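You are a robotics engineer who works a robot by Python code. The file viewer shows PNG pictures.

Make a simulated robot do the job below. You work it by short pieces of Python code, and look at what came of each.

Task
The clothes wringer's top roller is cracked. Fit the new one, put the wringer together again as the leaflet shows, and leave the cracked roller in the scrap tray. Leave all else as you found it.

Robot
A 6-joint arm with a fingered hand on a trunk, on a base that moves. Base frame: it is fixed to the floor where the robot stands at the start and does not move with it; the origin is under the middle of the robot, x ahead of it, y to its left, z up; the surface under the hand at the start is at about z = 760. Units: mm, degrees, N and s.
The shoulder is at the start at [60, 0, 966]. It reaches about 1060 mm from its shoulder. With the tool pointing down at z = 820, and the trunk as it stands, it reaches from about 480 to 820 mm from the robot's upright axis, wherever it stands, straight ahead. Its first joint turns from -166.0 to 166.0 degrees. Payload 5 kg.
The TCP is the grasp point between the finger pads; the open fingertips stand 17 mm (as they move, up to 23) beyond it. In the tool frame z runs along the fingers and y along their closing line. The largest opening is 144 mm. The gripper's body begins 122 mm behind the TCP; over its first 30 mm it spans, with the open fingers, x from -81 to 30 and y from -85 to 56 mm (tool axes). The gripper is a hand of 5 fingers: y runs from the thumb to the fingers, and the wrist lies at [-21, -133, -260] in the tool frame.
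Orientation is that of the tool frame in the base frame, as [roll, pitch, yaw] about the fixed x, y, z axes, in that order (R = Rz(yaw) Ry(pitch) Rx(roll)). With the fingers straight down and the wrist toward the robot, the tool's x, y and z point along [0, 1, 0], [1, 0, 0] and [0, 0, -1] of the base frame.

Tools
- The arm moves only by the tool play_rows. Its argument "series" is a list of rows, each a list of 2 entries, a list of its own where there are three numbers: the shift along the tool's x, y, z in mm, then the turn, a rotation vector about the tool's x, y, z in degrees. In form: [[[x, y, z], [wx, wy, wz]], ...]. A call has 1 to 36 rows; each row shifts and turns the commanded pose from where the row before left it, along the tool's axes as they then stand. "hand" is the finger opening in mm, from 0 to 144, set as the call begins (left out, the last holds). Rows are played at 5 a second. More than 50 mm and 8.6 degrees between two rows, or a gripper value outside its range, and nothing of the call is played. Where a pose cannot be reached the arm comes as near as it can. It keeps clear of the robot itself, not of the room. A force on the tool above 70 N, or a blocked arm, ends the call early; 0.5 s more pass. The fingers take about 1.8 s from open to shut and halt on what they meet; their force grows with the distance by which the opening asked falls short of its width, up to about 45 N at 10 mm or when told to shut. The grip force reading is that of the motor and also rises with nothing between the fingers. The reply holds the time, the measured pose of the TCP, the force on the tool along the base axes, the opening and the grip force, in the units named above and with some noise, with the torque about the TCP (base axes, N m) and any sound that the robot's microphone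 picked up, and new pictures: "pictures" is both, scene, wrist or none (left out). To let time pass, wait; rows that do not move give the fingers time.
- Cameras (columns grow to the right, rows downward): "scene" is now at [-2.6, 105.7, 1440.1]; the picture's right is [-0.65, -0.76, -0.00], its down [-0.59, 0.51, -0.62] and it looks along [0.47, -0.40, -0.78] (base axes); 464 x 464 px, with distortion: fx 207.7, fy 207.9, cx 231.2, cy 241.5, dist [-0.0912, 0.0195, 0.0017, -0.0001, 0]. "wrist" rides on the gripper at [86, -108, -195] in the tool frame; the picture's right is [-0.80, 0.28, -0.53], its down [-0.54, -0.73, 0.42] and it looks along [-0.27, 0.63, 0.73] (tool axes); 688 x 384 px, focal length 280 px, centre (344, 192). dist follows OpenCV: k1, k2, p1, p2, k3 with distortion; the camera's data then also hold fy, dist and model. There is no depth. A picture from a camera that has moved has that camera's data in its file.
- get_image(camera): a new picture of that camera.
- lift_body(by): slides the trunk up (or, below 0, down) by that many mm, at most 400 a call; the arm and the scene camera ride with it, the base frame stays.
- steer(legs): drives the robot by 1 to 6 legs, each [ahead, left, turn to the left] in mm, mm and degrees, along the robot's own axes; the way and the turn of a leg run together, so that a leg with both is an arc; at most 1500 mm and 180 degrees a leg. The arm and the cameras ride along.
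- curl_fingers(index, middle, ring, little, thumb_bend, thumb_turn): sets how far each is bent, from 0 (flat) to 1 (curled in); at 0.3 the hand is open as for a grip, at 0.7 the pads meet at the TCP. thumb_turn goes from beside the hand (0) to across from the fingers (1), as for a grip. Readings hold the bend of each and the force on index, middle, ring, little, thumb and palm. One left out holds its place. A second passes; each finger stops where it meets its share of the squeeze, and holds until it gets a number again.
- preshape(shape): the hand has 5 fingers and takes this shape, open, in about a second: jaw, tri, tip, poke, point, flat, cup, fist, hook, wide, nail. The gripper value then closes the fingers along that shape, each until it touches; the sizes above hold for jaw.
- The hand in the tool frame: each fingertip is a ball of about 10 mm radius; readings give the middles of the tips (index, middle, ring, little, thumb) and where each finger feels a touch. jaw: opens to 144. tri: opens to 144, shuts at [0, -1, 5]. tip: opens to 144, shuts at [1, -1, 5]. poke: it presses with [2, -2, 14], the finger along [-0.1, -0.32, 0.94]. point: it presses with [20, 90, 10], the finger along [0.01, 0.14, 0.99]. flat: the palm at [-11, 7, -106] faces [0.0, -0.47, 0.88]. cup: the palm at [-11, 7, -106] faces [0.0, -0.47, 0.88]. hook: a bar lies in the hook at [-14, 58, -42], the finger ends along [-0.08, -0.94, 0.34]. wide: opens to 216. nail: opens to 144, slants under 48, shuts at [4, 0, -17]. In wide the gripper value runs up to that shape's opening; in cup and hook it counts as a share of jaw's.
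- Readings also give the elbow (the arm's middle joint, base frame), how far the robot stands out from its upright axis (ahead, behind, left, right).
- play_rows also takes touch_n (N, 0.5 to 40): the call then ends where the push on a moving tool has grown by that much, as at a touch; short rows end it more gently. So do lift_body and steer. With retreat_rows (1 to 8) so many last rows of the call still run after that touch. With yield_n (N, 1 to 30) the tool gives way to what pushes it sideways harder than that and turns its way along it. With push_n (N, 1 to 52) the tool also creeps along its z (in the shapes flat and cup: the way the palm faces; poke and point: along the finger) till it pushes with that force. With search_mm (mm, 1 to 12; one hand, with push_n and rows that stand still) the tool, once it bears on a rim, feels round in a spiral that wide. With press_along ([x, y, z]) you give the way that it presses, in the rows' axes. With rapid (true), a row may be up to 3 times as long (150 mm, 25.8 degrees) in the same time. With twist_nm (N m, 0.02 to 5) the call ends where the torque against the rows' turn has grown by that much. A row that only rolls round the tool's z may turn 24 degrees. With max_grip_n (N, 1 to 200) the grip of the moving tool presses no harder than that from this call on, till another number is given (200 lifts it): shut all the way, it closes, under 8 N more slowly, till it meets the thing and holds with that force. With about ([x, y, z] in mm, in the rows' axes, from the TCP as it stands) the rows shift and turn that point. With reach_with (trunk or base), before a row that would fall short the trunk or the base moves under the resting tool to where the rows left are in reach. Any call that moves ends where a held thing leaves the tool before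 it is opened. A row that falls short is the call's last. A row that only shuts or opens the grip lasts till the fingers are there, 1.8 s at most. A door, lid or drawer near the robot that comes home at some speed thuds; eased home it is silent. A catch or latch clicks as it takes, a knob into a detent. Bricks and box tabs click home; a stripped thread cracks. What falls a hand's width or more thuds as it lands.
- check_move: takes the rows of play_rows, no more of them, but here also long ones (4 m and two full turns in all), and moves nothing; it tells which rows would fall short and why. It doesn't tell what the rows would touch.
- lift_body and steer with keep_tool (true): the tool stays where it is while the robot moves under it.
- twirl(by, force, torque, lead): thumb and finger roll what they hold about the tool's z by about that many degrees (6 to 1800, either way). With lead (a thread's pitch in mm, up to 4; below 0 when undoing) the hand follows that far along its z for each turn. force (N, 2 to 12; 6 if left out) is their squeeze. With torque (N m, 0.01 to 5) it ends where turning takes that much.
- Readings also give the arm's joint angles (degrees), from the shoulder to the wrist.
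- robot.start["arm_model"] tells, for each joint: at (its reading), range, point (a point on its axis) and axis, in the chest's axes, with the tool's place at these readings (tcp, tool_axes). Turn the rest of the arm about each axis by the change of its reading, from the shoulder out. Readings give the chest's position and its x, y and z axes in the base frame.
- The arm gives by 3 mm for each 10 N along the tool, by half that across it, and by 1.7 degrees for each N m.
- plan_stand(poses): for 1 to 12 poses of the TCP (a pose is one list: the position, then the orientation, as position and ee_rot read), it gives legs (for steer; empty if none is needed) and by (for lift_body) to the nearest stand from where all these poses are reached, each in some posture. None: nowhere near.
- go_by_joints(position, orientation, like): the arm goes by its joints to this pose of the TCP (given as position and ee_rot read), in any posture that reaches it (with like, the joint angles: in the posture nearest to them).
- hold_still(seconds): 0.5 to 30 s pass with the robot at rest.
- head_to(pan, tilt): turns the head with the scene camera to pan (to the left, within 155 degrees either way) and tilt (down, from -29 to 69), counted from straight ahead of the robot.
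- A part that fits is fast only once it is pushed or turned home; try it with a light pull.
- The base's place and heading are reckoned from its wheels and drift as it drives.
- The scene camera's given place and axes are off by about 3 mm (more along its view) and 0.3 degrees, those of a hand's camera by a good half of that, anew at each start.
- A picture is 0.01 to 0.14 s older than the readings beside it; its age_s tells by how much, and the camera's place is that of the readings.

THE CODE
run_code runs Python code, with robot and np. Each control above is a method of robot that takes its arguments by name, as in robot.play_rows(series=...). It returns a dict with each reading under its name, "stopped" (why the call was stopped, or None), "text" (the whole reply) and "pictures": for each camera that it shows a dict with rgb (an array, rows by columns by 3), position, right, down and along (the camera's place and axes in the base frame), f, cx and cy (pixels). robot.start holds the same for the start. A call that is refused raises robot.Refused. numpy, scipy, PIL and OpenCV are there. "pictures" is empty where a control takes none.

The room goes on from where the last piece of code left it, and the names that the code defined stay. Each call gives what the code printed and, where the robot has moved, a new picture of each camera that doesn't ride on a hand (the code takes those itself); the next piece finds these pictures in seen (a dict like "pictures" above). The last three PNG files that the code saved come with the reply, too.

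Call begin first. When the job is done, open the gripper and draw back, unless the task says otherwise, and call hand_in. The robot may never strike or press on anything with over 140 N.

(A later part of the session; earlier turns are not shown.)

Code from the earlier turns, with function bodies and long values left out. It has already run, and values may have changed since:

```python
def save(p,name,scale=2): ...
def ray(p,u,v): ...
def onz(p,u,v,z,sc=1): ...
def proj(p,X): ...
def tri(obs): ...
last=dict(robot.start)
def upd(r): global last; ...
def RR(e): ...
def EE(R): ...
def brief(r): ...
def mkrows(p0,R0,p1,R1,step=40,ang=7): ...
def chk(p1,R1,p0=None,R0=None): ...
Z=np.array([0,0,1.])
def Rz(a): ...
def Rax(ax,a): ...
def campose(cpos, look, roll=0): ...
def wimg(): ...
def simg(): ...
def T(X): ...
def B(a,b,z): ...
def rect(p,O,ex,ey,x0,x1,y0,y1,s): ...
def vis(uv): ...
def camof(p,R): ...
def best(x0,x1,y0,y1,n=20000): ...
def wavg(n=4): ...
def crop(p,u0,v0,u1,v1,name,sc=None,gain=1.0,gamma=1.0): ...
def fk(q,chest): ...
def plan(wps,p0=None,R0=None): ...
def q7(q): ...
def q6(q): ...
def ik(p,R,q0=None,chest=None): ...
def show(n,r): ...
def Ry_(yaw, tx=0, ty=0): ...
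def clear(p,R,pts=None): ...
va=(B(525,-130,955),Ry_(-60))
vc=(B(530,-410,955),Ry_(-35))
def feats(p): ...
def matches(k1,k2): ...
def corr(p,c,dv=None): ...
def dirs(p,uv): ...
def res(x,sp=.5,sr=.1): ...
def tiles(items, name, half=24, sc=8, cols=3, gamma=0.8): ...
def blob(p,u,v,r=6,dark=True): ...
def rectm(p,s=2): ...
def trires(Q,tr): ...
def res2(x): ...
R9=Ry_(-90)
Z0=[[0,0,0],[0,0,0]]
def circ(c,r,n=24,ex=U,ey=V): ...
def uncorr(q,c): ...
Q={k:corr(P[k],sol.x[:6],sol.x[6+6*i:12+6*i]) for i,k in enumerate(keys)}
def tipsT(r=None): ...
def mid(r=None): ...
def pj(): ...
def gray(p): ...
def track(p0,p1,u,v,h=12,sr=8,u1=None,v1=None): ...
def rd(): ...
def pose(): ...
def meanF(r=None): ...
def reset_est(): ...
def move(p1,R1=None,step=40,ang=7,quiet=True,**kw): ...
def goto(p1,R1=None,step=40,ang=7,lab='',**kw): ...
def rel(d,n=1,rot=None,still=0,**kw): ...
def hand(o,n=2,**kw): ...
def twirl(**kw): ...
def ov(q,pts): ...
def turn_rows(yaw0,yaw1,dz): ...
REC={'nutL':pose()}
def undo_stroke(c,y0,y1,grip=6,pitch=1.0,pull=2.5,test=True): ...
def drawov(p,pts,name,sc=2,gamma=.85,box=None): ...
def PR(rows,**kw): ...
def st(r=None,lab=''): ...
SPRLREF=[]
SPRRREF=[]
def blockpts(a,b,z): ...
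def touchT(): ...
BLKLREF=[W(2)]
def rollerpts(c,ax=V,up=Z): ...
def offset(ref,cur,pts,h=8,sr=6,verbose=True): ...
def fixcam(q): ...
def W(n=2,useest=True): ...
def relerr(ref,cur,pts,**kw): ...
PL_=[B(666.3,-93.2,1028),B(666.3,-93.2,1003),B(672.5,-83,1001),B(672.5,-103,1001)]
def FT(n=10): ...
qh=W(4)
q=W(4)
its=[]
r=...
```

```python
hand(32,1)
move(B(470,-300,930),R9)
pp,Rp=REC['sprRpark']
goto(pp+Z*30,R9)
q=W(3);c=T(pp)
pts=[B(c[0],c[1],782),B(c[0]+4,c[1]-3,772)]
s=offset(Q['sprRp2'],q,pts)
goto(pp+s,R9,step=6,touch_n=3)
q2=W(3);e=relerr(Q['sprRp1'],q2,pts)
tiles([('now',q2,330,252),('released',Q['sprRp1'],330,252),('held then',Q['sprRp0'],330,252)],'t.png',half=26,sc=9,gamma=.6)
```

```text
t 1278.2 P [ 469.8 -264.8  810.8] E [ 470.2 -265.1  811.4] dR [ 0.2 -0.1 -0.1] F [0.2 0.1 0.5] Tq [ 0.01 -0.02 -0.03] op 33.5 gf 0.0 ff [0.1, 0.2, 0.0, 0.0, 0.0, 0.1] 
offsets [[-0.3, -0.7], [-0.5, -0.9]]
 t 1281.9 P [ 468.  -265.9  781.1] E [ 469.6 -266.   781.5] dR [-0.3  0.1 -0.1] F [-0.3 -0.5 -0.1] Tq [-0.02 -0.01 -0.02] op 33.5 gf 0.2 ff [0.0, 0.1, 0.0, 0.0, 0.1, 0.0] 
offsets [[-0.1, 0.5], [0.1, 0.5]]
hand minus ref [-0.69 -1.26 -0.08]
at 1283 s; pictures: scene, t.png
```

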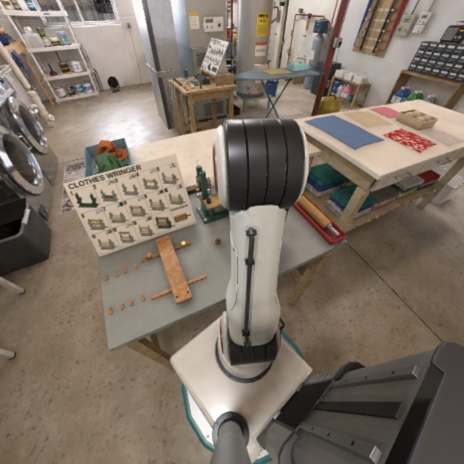

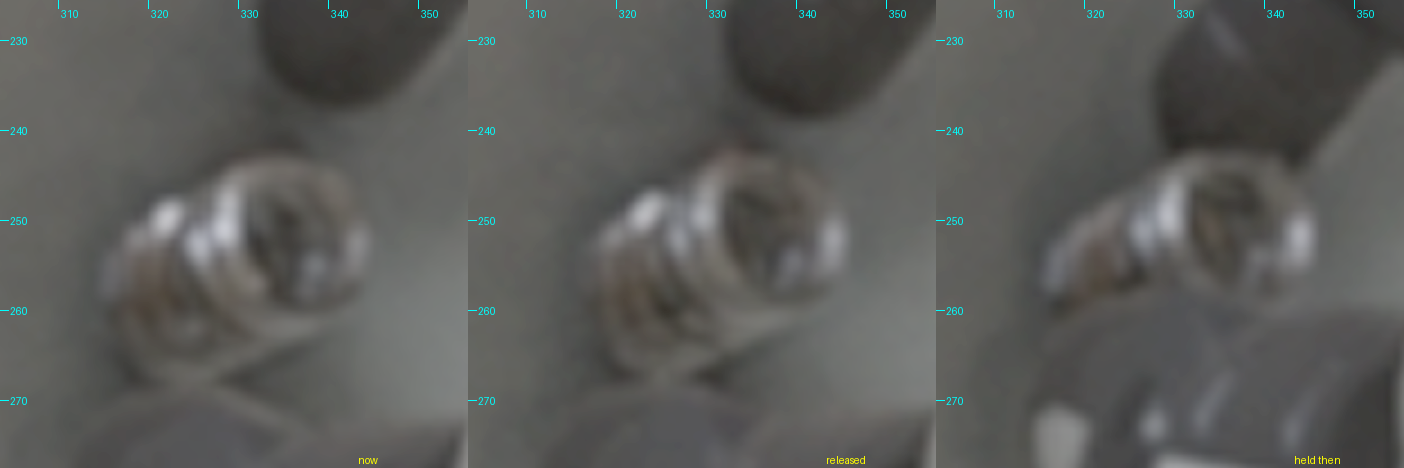

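```python
rel((.7,.9,0),1,still=1)
hand(0,1,max_grip_n=4);hand(0,3);st()
qa=W(3)
rel((0,0,25),4);qb=W(3);st()
assert last['finger forces'][4]>1.5
move(B(480,-300,1085),R9);move(B(647.3,-353.5,1085),R9)
ref=SPRRREF[3];print(T(ref['tp']));goto(ref['tp']+Z*25,R9,step=12,touch_n=3);goto(ref['tp'],R9,step=6,touch_n=3)
q=W(4)
PRp=[B(667.5,-352.5,1028),B(667.5,-352.5,1003),B(674,-342.5,1001),B(674,-362,1001)]
e=relerr(ref,q,PRp,h=5)
tiles([('picked',qa,325,252),('lifted',qb,325,252),('now',q,325,252),('ref',ref,325,252)],'t.png',half=28,sc=10,gamma=.6,cols=2)
```

```text
t 1285.8 P [ 468.9 -266.   781.4] E [ 470.1 -265.2  781.5] dR [-0.3  0.1 -0.1] F [-0.1 -0.   0.1] Tq [ 0.   -0.01  0.  ] op 13.5 gf 4.0 ff [4.7, 0.0, 0.0, 0.0, 4.6, 0.0] 
   > touch: [[1.4, 6.8, 6.0], -, -, -, [0.4, -10.9, 3.4]]
 t 1288.8 P [ 470.3 -265.   806.3] E [ 470.2 -265.2  806.5] dR [-0.3  0.1 -0.1] F [ 0.1 -0.1  0.1] Tq [ 0.02 -0.03 -0.01] op 13.5 gf 4.5 ff [4.7, 0.0, 0.0, 0.0, 4.8, 0.0] 
   > touch: [[0.5, 7.0, 6.2], -, -, -, [1.1, -10.3, 3.5]]
[ 647.18 -353.54 1013.01]
 t 1295.5 P [ 646.6 -353.3 1038.6] E [ 647.  -353.5 1038.2] dR [ 0.2  0.1 -0.1] F [ 1.6 -0.7 -0.3] Tq [ 0.01 -0.01  0.  ] op 11.0 gf 3.9 ff [4.4, 0.0, 0.0, 0.0, 4.4, 0.0] 
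   > touch: [[1.2, 7.1, 6.1], -, -, -, [2.3, -10.4, 4.6]]
 t 1297.4 P [ 646.2 -353.4 1013. ] E [ 647.  -353.5 1013. ] dR [-0.2  0.3  0. ] F [ 1.5 -0.8 -1. ] Tq [-0.02  0.04 -0.01] op 11.0 gf 3.9 ff [4.4, 0.1, 0.0, 0.1, 4.4, 0.0] 
   > touch: [[0.3, 6.6, 6.2], -, -, -, [2.0, -9.9, 4.9]]
offsets [[0.0, 0.1], [0.2, 0.0], [0.2, 0.5], [0.5, 0.7]]
hand minus ref [-0.42 -0.24 -0.  ]
at 1299 s; pictures: scene, t.png
```

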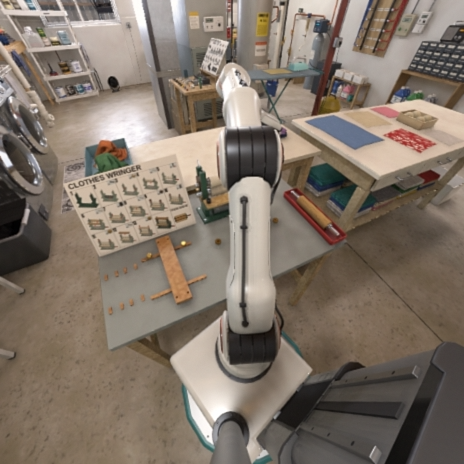

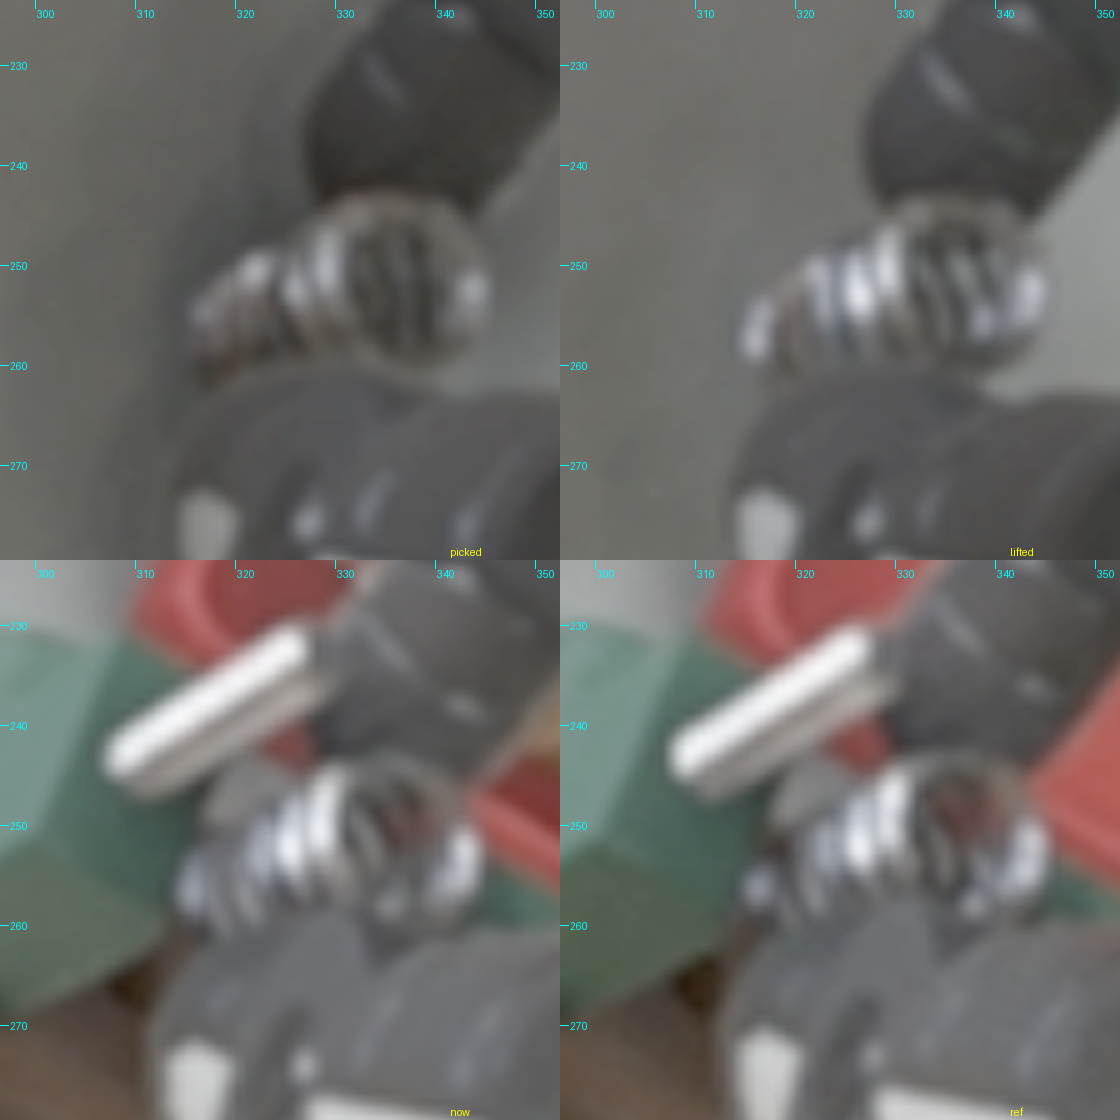

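```python
rel((-.3,-.3,0),1)
r=rel((0,0,-12),6,touch_n=2);st(r)
if not r['stopped']: r=rel((0,0,-15),22,touch_n=1.6);st(r)
q=W(3)
tiles([('now',q,330,252),('ref seated',Q['sprR1'],330,252)],'t.png',half=30,sc=10,gamma=.55,cols=2)
```

```text
t 1300.4 P [ 647.4 -353.9 1000.6] E [ 646.7 -353.8 1000.9] dR [-0.2  0.3  0. ] F [ 0.2 -0.7 -0.9] Tq [ 0.03 -0.04 -0.02] op 12.0 gf 4.1 ff [4.6, 0.0, 0.0, 0.0, 4.5, 0.1] 
   > touch: [[1.7, 7.1, 6.2], -, -, -, [0.8, -10.3, 3.4]]
 t 1305.1 P [ 646.3 -353.6  986.7] E [ 646.7 -353.8  986.7] dR [-0.2  0.4 -0.1] F [-0.6  0.5  1.7] Tq [-0.05 -0.   -0.01] op 11.1 gf 3.9 ff [4.2, 0.1, 0.0, 0.0, 4.3, 0.0] STOP stopped in row 21: the force on the tool changed by as much 
   > touch: [[0.3, 6.0, 6.1], -, -, -, [1.0, -9.7, 5.3]]
at 1306 s; pictures: scene, t.png
```

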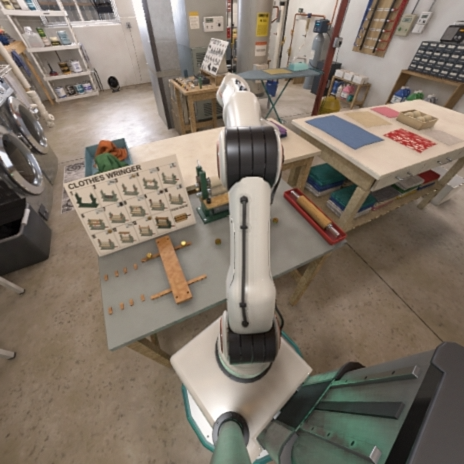

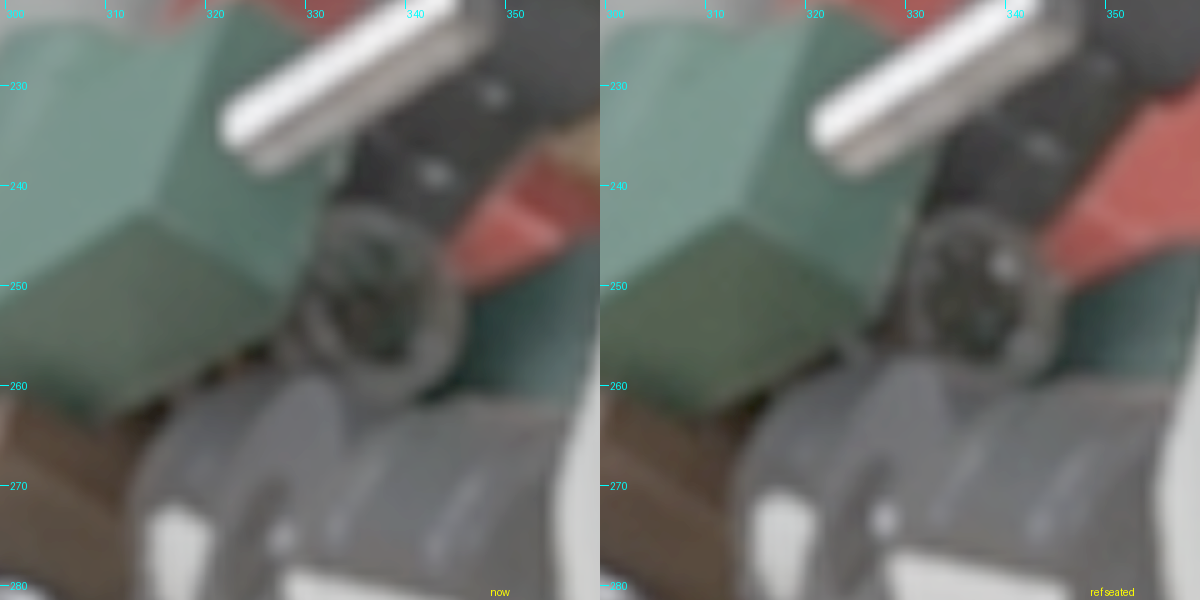

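```python
its=[]
for d in (5,10,11):
    rel((0,0,d),3,still=1);st();its.append((str(T(pose()[0])[2].round()),W(3),325,252))
its.append(('ref',SPRRREF[3],325,252))
tiles(its,'t.png',half=28,sc=10,gamma=.55,cols=2)
```

```text
t 1306.9 P [ 645.9 -354.6  991.6] E [ 646.5 -354.   991.7] dR [-0.2  0.2 -0.2] F [-0.4  0.1  0.4] Tq [-0.02 -0.01  0.02] op 11.0 gf 4.1 ff [4.3, 0.0, 0.1, 0.1, 4.3, 0.0] 
   > touch: [[-0.8, 6.7, 5.9], -, -, -, [1.0, -10.3, 4.8]]
 t 1308.8 P [ 647.4 -352.9 1002.8] E [ 646.7 -353.7 1001.9] dR [-0.2  0.3 -0.1] F [-0.4 -0.3 -0.2] Tq [-0.02 -0.01 -0.01] op 11.0 gf 4.0 ff [4.3, 0.1, 0.0, 0.0, 4.3, 0.1] 
   > touch: [[-0.1, 6.9, 6.8], -, -, -, [1.2, -10.2, 4.3]]
 t 1311.0 P [ 647.5 -353.8 1013.8] E [ 646.8 -353.7 1013.1] dR [-0.2  0.3  0. ] F [0.1 0.2 0. ] Tq [-0.01  0.02 -0.01] op 11.0 gf 4.4 ff [4.3, 0.0, 0.0, 0.0, 4.3, 0.0] 
   > touch: [[-0.3, 7.0, 5.8], -, -, -, [1.4, -9.8, 4.8]]
at 1312 s; pictures: scene, t.png
```

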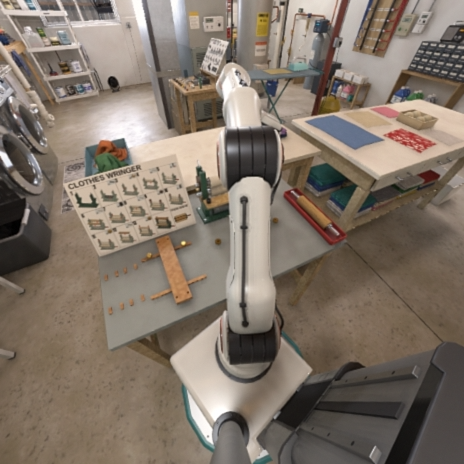

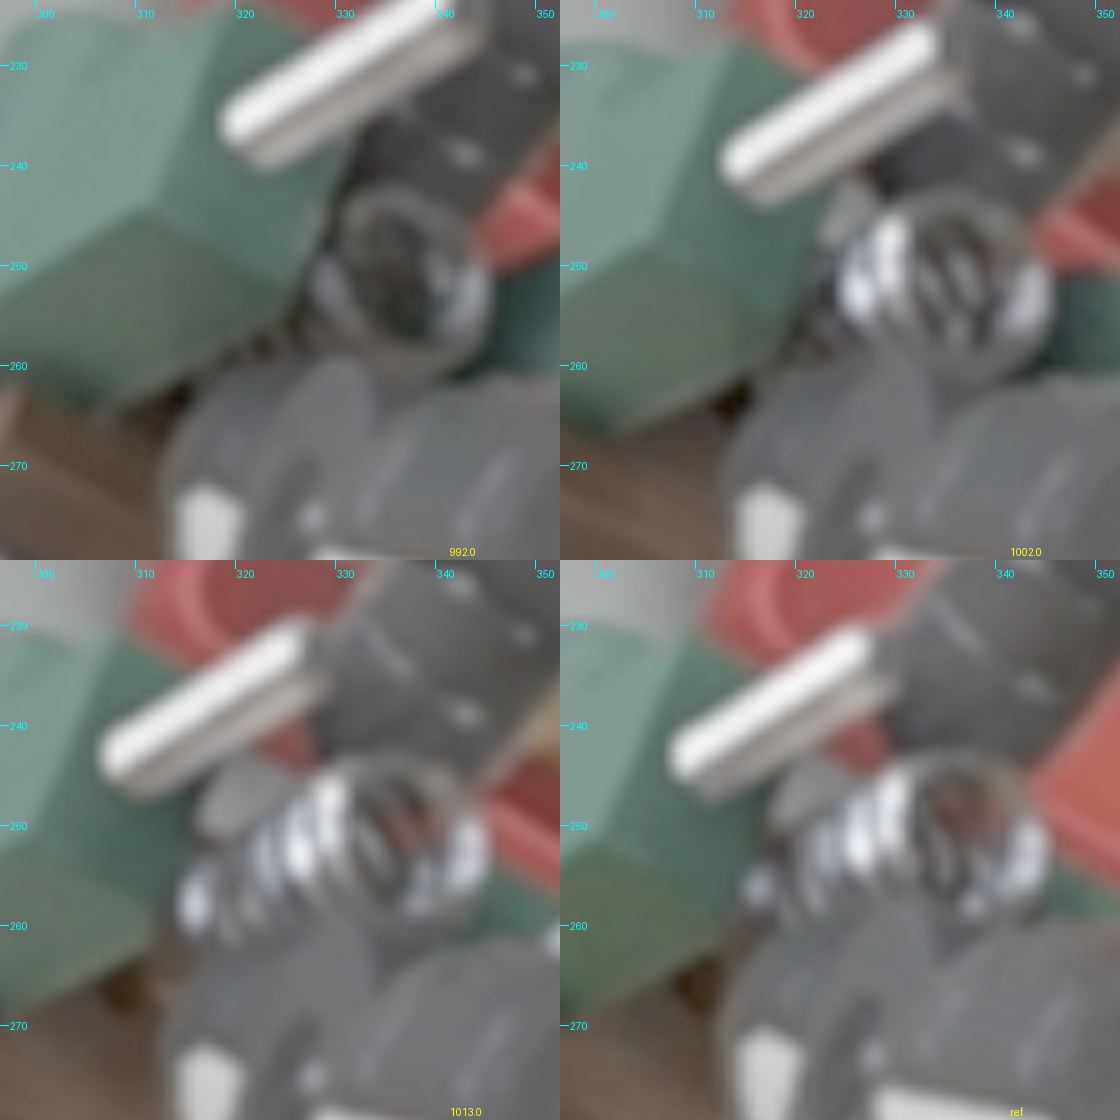

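```python
rel((0,-.4,0),1)
r=rel((0,0,-12),6,touch_n=2)
if not r['stopped']: r=rel((0,0,-16),22,touch_n=1.6)
st(r)
q=W(3);e=relerr(Q['sprR1'],q,PRp[1:],h=5)
if T(pose()[0])[2]<990.5:
    hand(0,2,max_grip_n=2);hand(24,1);hand(32,1);st()
    q2=W(4)
    tiles([('held',q,330,252),('released',q2,330,252),('before',Q['sprR0'],330,252)],'t.png',half=26,sc=9,gamma=.55)
```

```text
t 1318.8 P [ 647.1 -354.9  987.3] E [ 647.  -354.2  987.3] dR [-0.2  0.4 -0.1] F [ 0.3 -0.1  0.4] Tq [-0.03  0.    0.  ] op 10.8 gf 4.0 ff [4.0, 0.2, 0.0, 0.0, 4.1, 0.1] STOP stopped in row 22: the force on the tool changed by as much 
   > touch: [[0.2, 6.7, 6.3], -, -, -, [1.2, -10.8, 5.2]]
offsets [[-0.1, 0.9], [-0.6, 0.4], [0.3, 3.0]]
hand minus ref [-0.25 -1.46 -2.1 ]
 t 1322.6 P [ 647.1 -355.   987.2] E [ 647.  -354.2  987.3] dR [-0.2  0.3  0. ] F [ 0.2 -0.1  0.1] Tq [ 0.02 -0.    0.01] op 33.2 gf 0.1 ff [0.1, 0.0, 0.1, 0.0, 0.0, 0.0]
at 1324 s; pictures: scene, t.png
```

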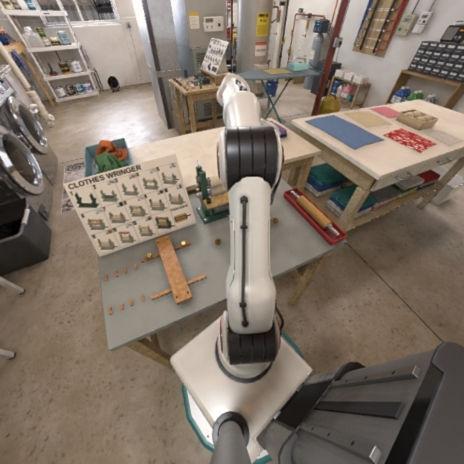

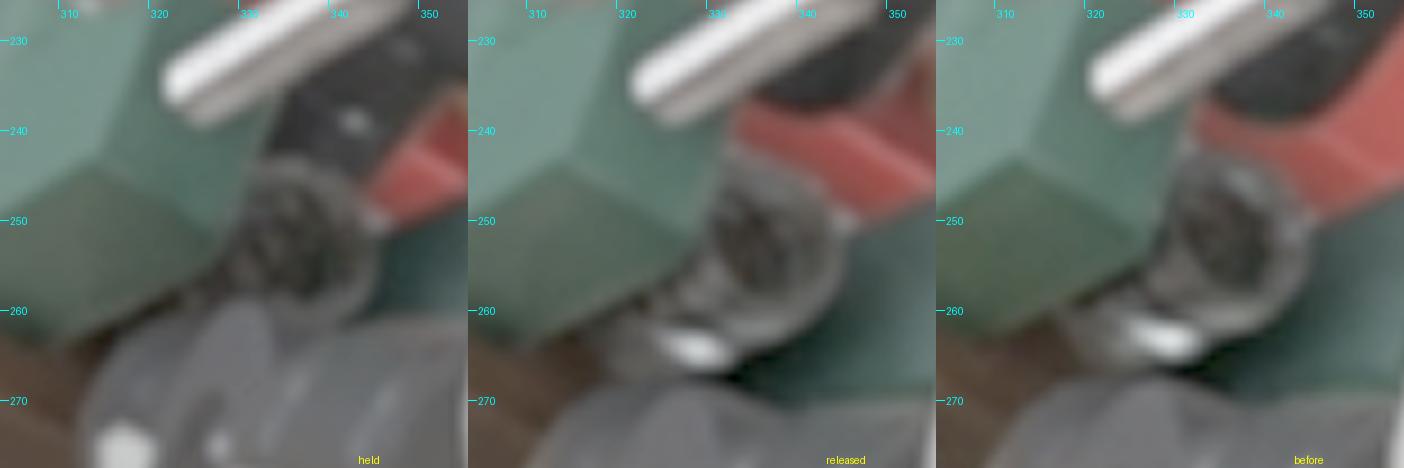

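```python
rel((0,0,28),5);Q['sprR_new']=W(3);rel((0,0,65),3)
move(B(480,-220,1080),R9);move(B(470,-170,900),R9)
pp,Rp=REC['sprLpark']
goto(pp+Z*30,R9)
q=W(3);c=T(pp)
pts=[B(c[0],c[1],782),B(c[0]+4,c[1]-3,772)]
s=offset(Q['sprLp2'],q,pts)
goto(pp+s,R9,step=6,touch_n=3)
q2=W(3);e=relerr(Q['sprLp1'],q2,pts)
if np.linalg.norm(e[:2])>.5: rel((-e[0],-e[1],0),1,still=1)
hand(0,1,max_grip_n=4);hand(0,3);st()
qa=W(3)
rel((0,0,25),4);st()
assert last['finger forces'][4]>1.5
move(B(480,-130,1085),R9);move(B(646.8,-94.2,1085),R9)
ref=SPRLREF[3];print(T(ref['tp']));goto(ref['tp']+Z*25,R9,step=12,touch_n=3);goto(ref['tp'],R9,step=6,touch_n=3)
q=W(4)
e=relerr(ref,q,PL_,h=5)
tiles([('before pick',q2,325,252),('picked',qa,325,252),('now',q,325,252),('ref',ref,325,252)],'t.png',half=28,sc=10,gamma=.6,cols=2)
```

```text
t 1332.7 P [ 471.2 -170.8  814.1] E [ 470.4 -170.1  813.3] dR [ 0.  -0.2  0.1] F [ 0.3 -0.7  0.5] Tq [-0.    0.04  0.03] op 31.9 gf 0.0 ff [0.1, 0.0, 0.0, 0.0, 0.0, 0.0] 
offsets [[0.6, 0.6], [0.5, 0.5]]
 t 1335.5 P [ 471.  -170.6  784.2] E [ 470.8 -169.6  783.3] dR [ 0.  -0.2  0.1] F [ 0.4 -0.1  0.2] Tq [0.01 0.   0.  ] op 31.9 gf 0.1 ff [0.0, 0.0, 0.1, 0.1, 0.1, 0.0] 
offsets [[1.4, -0.3], [1.4, -0.4]]
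hand minus ref [-0.79  0.67  0.52]
 t 1339.2 P [ 472.2 -170.6  783.2] E [ 471.8 -170.3  783.3] dR [0.1 0.4 0.1] F [-0.3  0.1  0. ] Tq [-0.02 -0.01  0.  ] op 8.5 gf 4.3 ff [5.2, 0.0, 0.0, 0.1, 5.2, 0.0] 
   > touch: [[-0.8, 8.3, 5.5], -, -, -, [-1.6, -9.0, 5.5]]
 t 1341.2 P [ 471.1 -170.9  810. ] E [ 471.6 -170.4  808.6] dR [0.1 0.4 0.1] F [-0.2 -0.3 -0.3] Tq [-0.03  0.03  0.  ] op 8.5 gf 3.8 ff [5.2, 0.0, 0.1, 0.1, 5.3, 0.0] 
   > touch: [[-0.9, 7.7, 5.9], -, -, -, [-1.2, -9.1, 5.0]]
[ 646.78  -94.23 1013.12]
 t 1347.8 P [ 646.4  -94.1 1039. ] E [ 646.7  -94.2 1038.4] dR [ 0.  0. -0.] F [ 0.   0.2 -0.6] Tq [-0.02 -0.01  0.01] op 8.6 gf 4.0 ff [5.6, 0.0, 0.1, 0.0, 5.7, 0.0] 
   > touch: [[-1.4, 8.9, 5.6], -, -, -, [-0.7, -7.8, 5.2]]
 t 1349.2 P [ 646.   -94.  1012.6] E [ 646.6  -94.2 1013. ] dR [ 0.  0. -0.] F [ 0.1 -1.  -0.4] Tq [0.03 0.02 0.01] op 8.6 gf 4.0 ff [5.5, 0.1, 0.1, 0.0, 5.7, 0.0] 
   > touch: [[-0.6, 9.5, 5.7], -, -, -, [-1.0, -8.5, 5.1]]
offsets [[0.6, 0.5], [0.3, 0.6], [0.4, 0.5], [1.1, 0.8]]
hand minus ref [-0.67 -0.49 -0.12]
at 1350 s; pictures: scene, t.png
```

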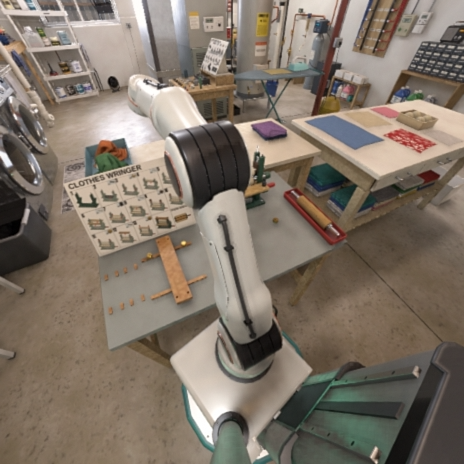

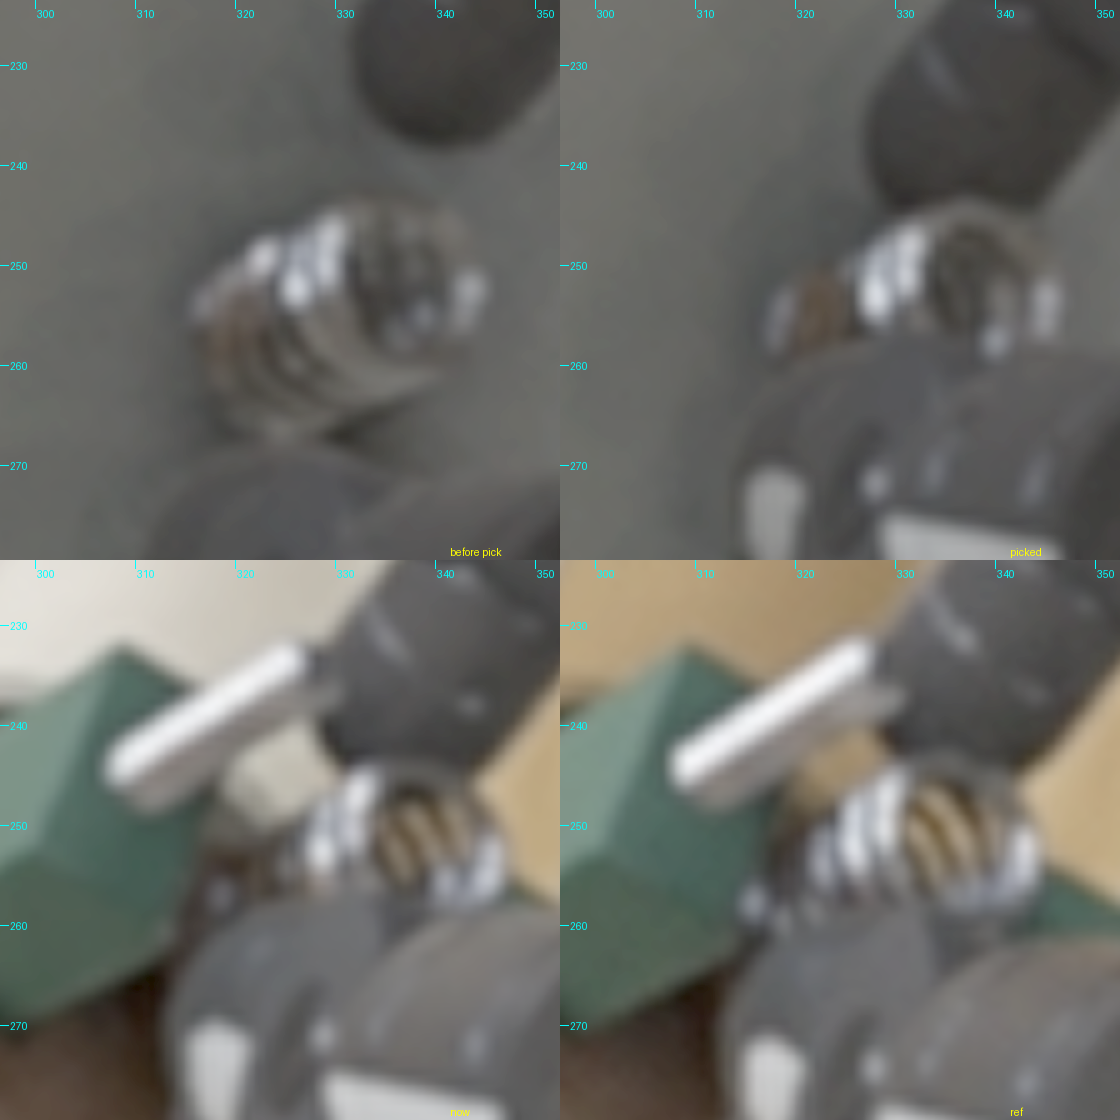

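```python
rel((2.5,1.5,0),2)
r=rel((0,0,-12),6,touch_n=2);st(r)
its=[('1001',W(3),330,252),('ref 1001',SPRLREF[1],330,252)]
if not r['stopped']: r=rel((0,0,-15),22,touch_n=1.6);st(r)
q=W(3);its+=[('now',q,330,252),('ref seated',Q['sprL1'],330,252)]
tiles(its,'t.png',half=28,sc=10,gamma=.55,cols=2)
```

```text
t 1353.3 P [ 648.8  -93.7 1001.5] E [ 648.9  -92.7 1001.5] dR [ 0.  0. -0.] F [-0.5 -0.7  0.4] Tq [ 0.01 -0.03  0.  ] op 5.4 gf 2.8 ff [4.5, 0.0, 0.1, 0.1, 4.1, 0.0] STOP stopped in row 6: the force on the tool changed by as much a
   > touch: [[-0.8, 9.0, 6.9], -, -, -, [-0.9, -8.8, 5.0]]
at 1355 s; pictures: scene, t.png
```

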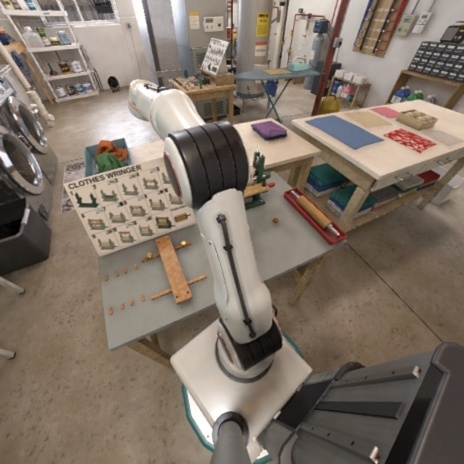

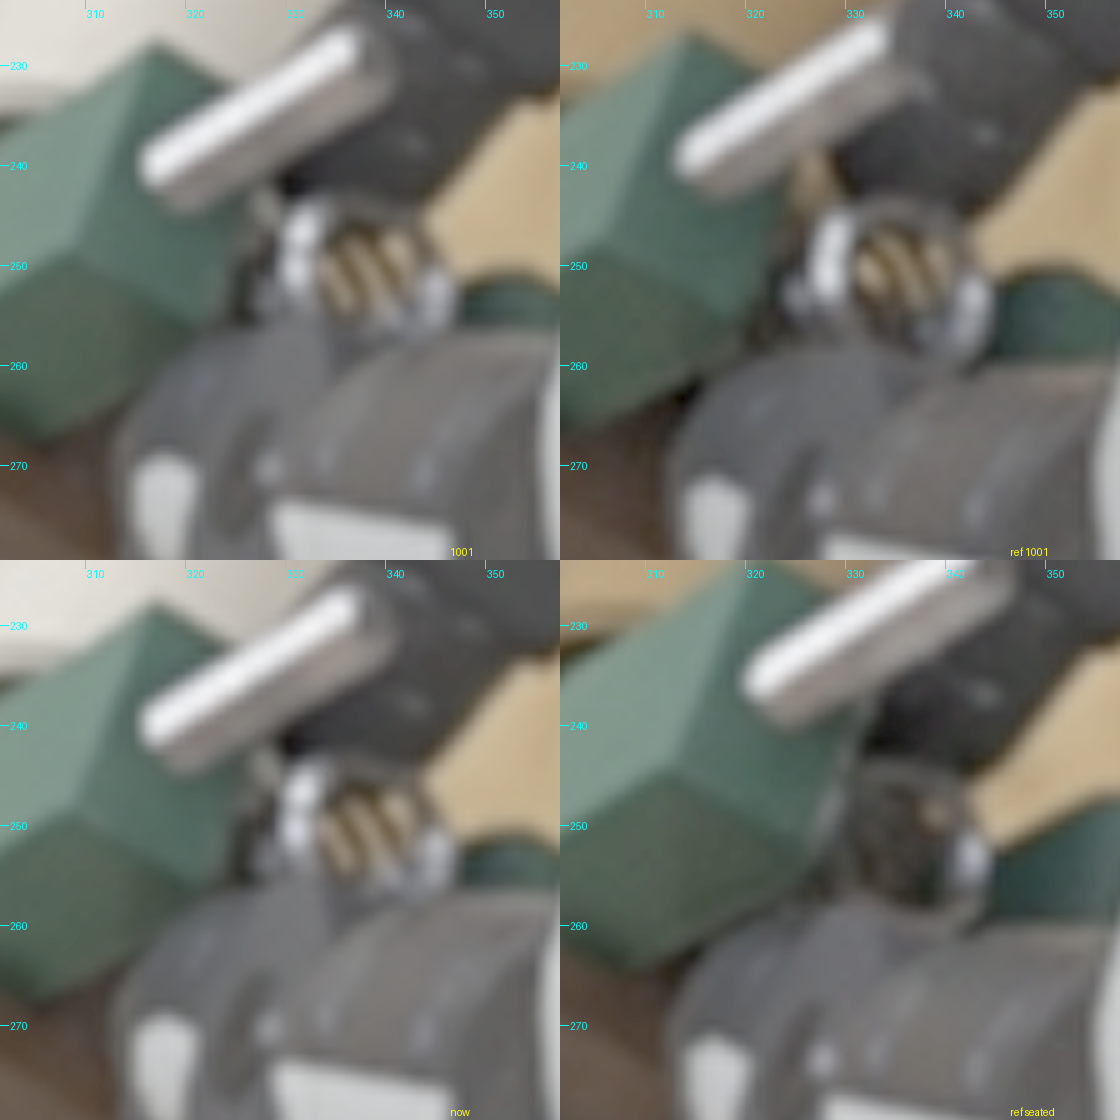

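```python
its=[]
for i in range(5):
    r=rel((0,0,-2.8),4,still=3,touch_n=2.2);st(r);its.append((str(T(pose()[0])[2].round()),W(2),330,252))
    if r['stopped'] or meanF()[2]>1.2: break
its.append(('ref seated',Q['sprL1'],330,252))
tiles(its,'t.png',half=28,sc=8,gamma=.55,cols=3)
```

```text
t 1356.6 P [648.3 -92.5 999. ] E [648.8 -92.7 998.8] dR [ 0.  0. -0.] F [-1.4 -0.1  0.2] Tq [ 0.03  0.01 -0.03] op 5.3 gf 3.4 ff [5.7, 0.0, 0.0, 0.0, 4.5, 0.1] 
   > touch: [[0.5, 10.2, 6.9], -, -, -, [-1.0, -8.2, 4.4]]
 t 1358.8 P [649.8 -93.3 996.8] E [649.  -92.8 996.1] dR [ 0.  0. -0.] F [-1.1 -0.3  0.6] Tq [-0.04 -0.    0.  ] op 5.3 gf 3.1 ff [5.0, 0.0, 0.0, 0.1, 4.4, 0.1] 
   > touch: [[1.2, 9.5, 7.3], -, -, -, [-1.1, -8.5, 4.5]]
 t 1361.0 P [647.8 -92.5 994.8] E [648.8 -92.8 993.6] dR [ 0.  0. -0.] F [-1.1 -0.3  0.1] Tq [-0.    0.01  0.  ] op 5.3 gf 2.9 ff [5.3, 0.1, 0.0, 0.0, 4.6, 0.0] 
   > touch: [[1.1, 9.0, 6.6], -, -, -, [0.9, -7.9, 5.3]]
 t 1363.2 P [648.2 -92.9 991.3] E [648.7 -92.8 990.9] dR [ 0.  0. -0.] F [-1.4  0.1  0.3] Tq [-0.01  0.01  0.02] op 7.2 gf 3.0 ff [5.0, 0.0, 0.1, 0.0, 4.2, 0.0] 
   > touch: [[0.5, 9.4, 6.8], -, -, -, [-0.6, -8.5, 5.0]]
 t 1365.5 P [647.6 -93.3 989.9] E [648.7 -92.8 989.3] dR [ 0.  0. -0.] F [-1.2  0.4  1.9] Tq [0.01 0.03 0.04] op 7.7 gf 3.0 ff [5.2, 0.0, 0.0, 0.1, 4.7, 0.0] STOP stopped in row 6: the force on the tool changed by as much a
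   > touch: [[1.3, 9.8, 5.9], -, -, -, [0.0, -8.1, 4.8]]
at 1366 s; pictures: scene, t.png
```

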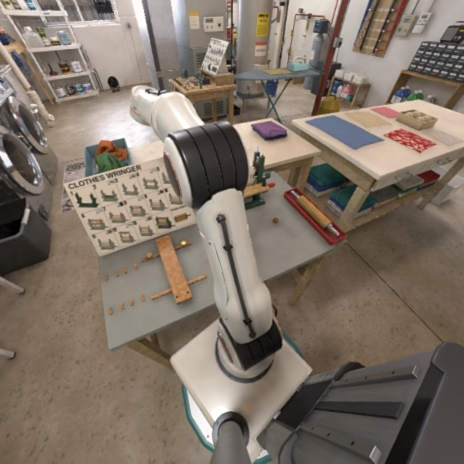

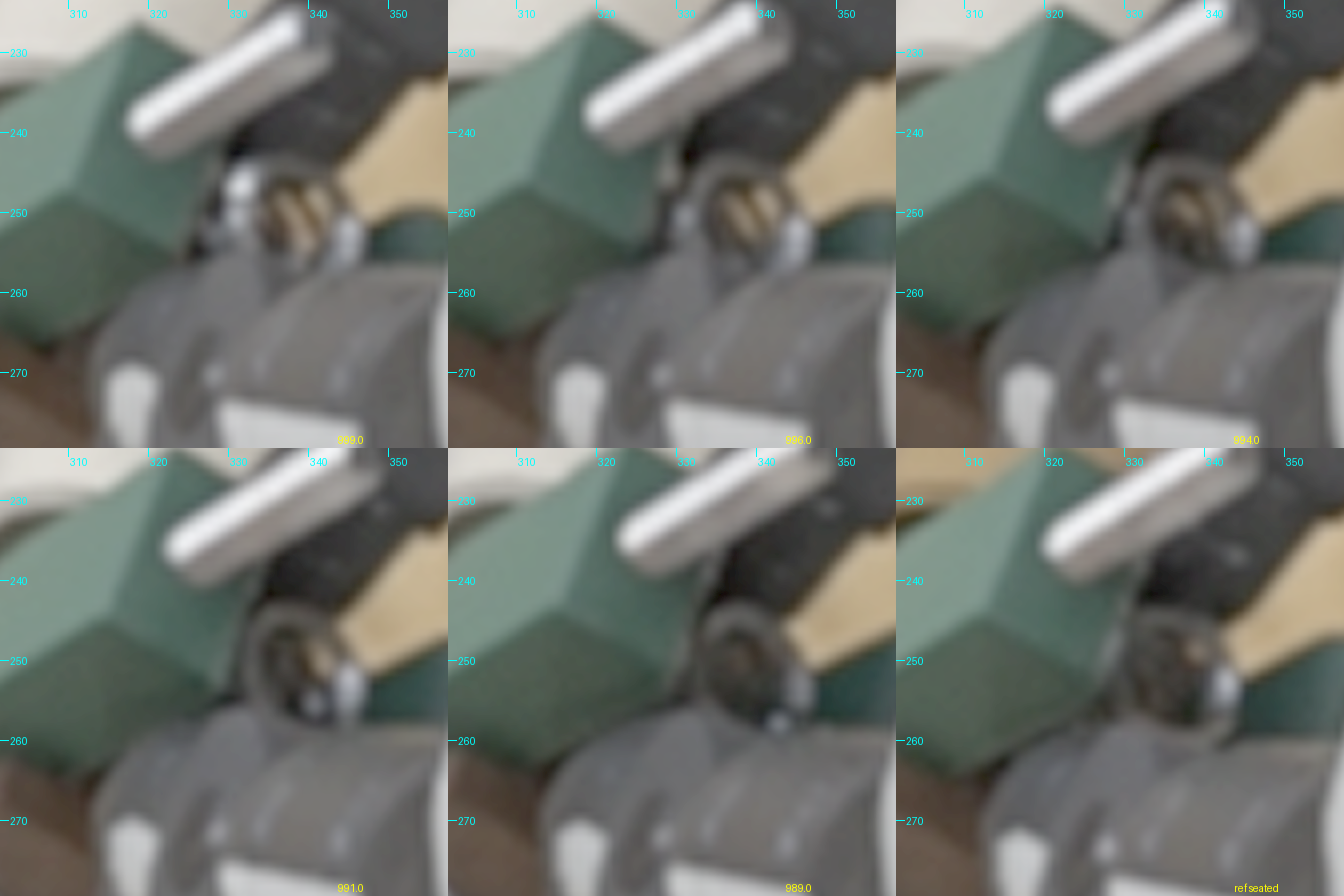

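```python
hand(0,2,max_grip_n=2);hand(24,1);hand(32,1);st()
goto(Q['sprL0']['tp'],R9,step=3)
q2=W(4)
rel((0,0,26),5);Q['sprL_new']=W(3);rel((0,0,65),3)
move(B(525,-100,1078),Ry_(-70));goto(*va);Q['a8']=W(3)
move(B(510,-260,960),Ry_(-50));goto(*vc);Q['c5']=W(3)
tiles([('released',q2,330,252),('before',Q['sprL0'],330,252),('R now',Q['c5'],262,105),('now',Q['a8'],228,122),('before',Q['a5'],228,122)],'t.png',half=28,sc=8,gamma=.55)
```

```text
t 1368.9 P [647.8 -93.2 989.8] E [648.7 -92.8 989.3] dR [ 0.  0. -0.] F [0.4 0.3 0.2] Tq [-0.02 -0.03  0.  ] op 31.7 gf 0.1 ff [0.1, 0.1, 0.0, 0.1, 0.0, 0.0] 
 t 1369.4 P [646.2 -94.1 989.9] E [646.8 -94.2 989.3] dR [ 0.  0. -0.] F [-0.7  0.6 -0.8] Tq [ 0.04 -0.03  0.  ] op 32.3 gf 0.0 ff [0.0, 0.1, 0.0, 0.0, 0.0, 0.1] 
 t 1377.7 P [ 525.2 -130.   954.2] E [ 525.1 -130.   954.7] dR [-0.1 -0.1 29.9] F [-0.1  0.4 -0.1] Tq [ 0.   -0.01  0.  ] op 32.3 gf 0.0 ff [0.0, 0.0, 0.1, 0.0, 0.0, 0.0] 
 t 1382.9 P [ 529.6 -409.8  954.2] E [ 529.9 -409.9  954.8] dR [ 0.1  0.  54.5] F [ 0.2 -0.1  0.7] Tq [-0.02  0.04  0.01] op 32.3 gf 0.1 ff [0.0, 0.0, 0.1, 0.1, 0.0, 0.0]
at 1384 s; pictures: scene, t.png
```

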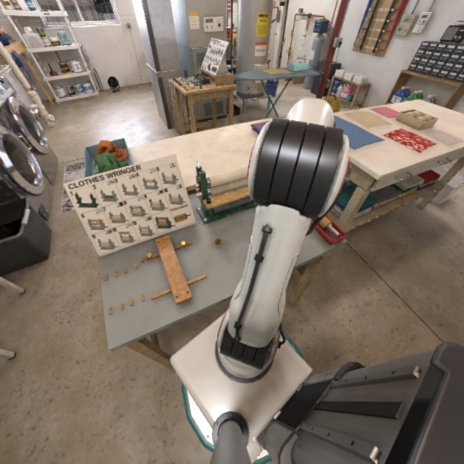

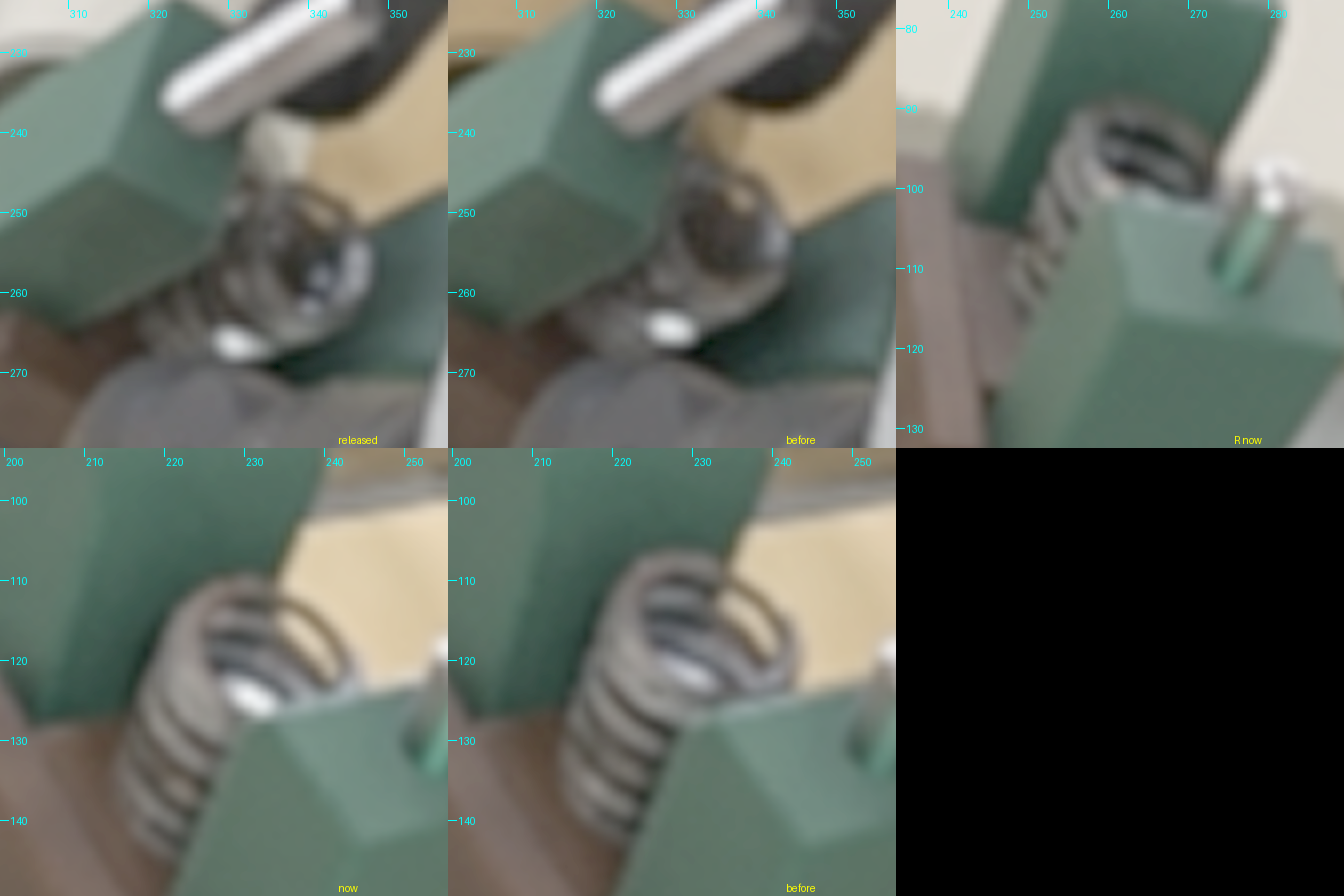

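```python
move(B(520,-200,1080),R9);move(B(645,-92.5,1080),R9)
goto(B(645.8,-92.4,1015),R9,step=10,touch_n=3)
goto(B(645.8,-92.4,989.3),R9,step=6,touch_n=3)
q=W(3)
hand(0,1,max_grip_n=4);hand(0,3);st();qa=W(3)
tiles([('open',q,330,252),('shut',qa,330,252),('ref',Q['sprL1'],330,252)],'t.png',half=28,sc=8,gamma=.55)
e=relerr(Q['sprL1'],qa,PL_[1:],h=5)
```

```text
t 1391.8 P [ 645.1  -93.3 1015.6] E [ 645.6  -92.6 1015.1] dR [ 0.1  0.2 -0. ] F [ 0.5 -0.9  0. ] Tq [-0.01  0.01  0.04] op 32.6 gf 0.1 ff [0.0, 0.0, 0.0, 0.1, 0.0, 0.1] 
 t 1393.4 P [646.4 -92.  988.2] E [645.9 -92.3 989.1] dR [ 0.1  0.2 -0. ] F [ 0.4  0.3 -0.4] Tq [ 0.03  0.02 -0.01] op 32.6 gf 0.1 ff [0.0, 0.1, 0.0, 0.1, 0.1, 0.1] 
 t 1396.7 P [645.7 -92.6 989.6] E [645.9 -92.3 989.1] dR [ 0.1  0.1 -0. ] F [ 0.3 -1.9  0.5] Tq [-0.02 -0.01 -0.01] op 11.0 gf 4.3 ff [5.5, 0.1, 0.0, 0.1, 3.4, 0.1] 
   > touch: [[0.2, 7.3, 6.5], -, -, -, [-1.0, -10.0, 4.2]]
offsets [[-1.4, -0.0], [-1.2, 0.1], [-0.5, 0.3]]
hand minus ref [ 0.03  1.86 -0.07]
at 1398 s; pictures: scene, t.png
```

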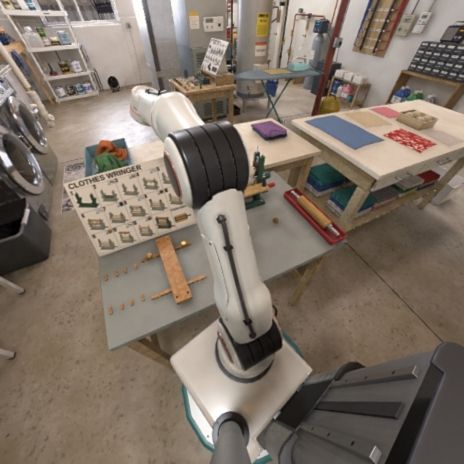

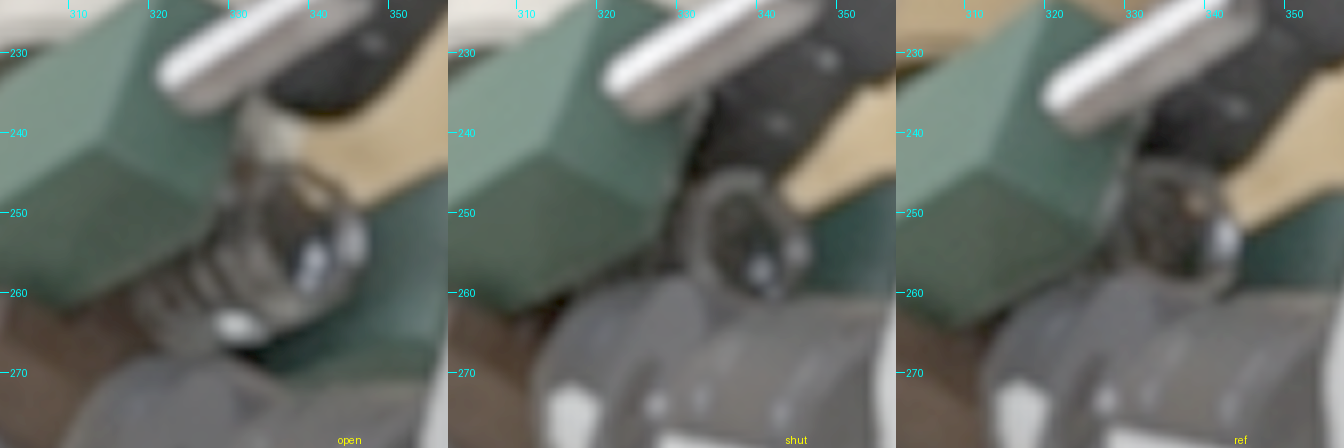

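```python
rel((0,-.8,1.2),1);rel((1.9,-1,0),2,still=2);st()
r=rel((0,0,-2.5),4,touch_n=1.6,still=2);st(r)
qa=W(3)
hand(0,2,max_grip_n=2);hand(24,1);hand(32,1)
q=W(4);e=relerr(Q['sprL0'],q,PL_[1:],h=5)
tiles([('held',qa,330,252),('open',q,330,252),('ref',Q['sprL0'],330,252)],'t.png',half=28,sc=8,gamma=.55)
```

```text
t 1399.3 P [647.  -93.8 990.7] E [647.6 -94.  990.4] dR [ 0.1  0.1 -0. ] F [-1.1 -0.3  0.2] Tq [-0.01  0.03 -0.01] op 11.0 gf 2.7 ff [3.9, 0.1, 0.0, 0.0, 2.9, 0.0] 
   > touch: [[1.4, 6.7, 5.8], -, -, -, [-1.1, -10.6, 4.1]]
 t 1400.7 P [647.4 -93.5 990.2] E [647.6 -94.  990.2] dR [ 0.1  0.2 -0. ] F [-1.6 -0.2  0.6] Tq [ 0.03  0.02 -0.01] op 11.0 gf 3.3 ff [3.6, 0.0, 0.1, 0.1, 3.1, 0.1] STOP stopped in row 5: the force on the tool changed by as much a
   > touch: [[1.2, 6.6, 6.3], -, -, -, [-0.5, -10.5, 3.9]]
offsets [[-1.8, -0.5], [-1.6, -0.5], [-0.9, -0.4]]
hand minus ref [2.2  0.77 1.05]
at 1406 s; pictures: scene, t.png
```

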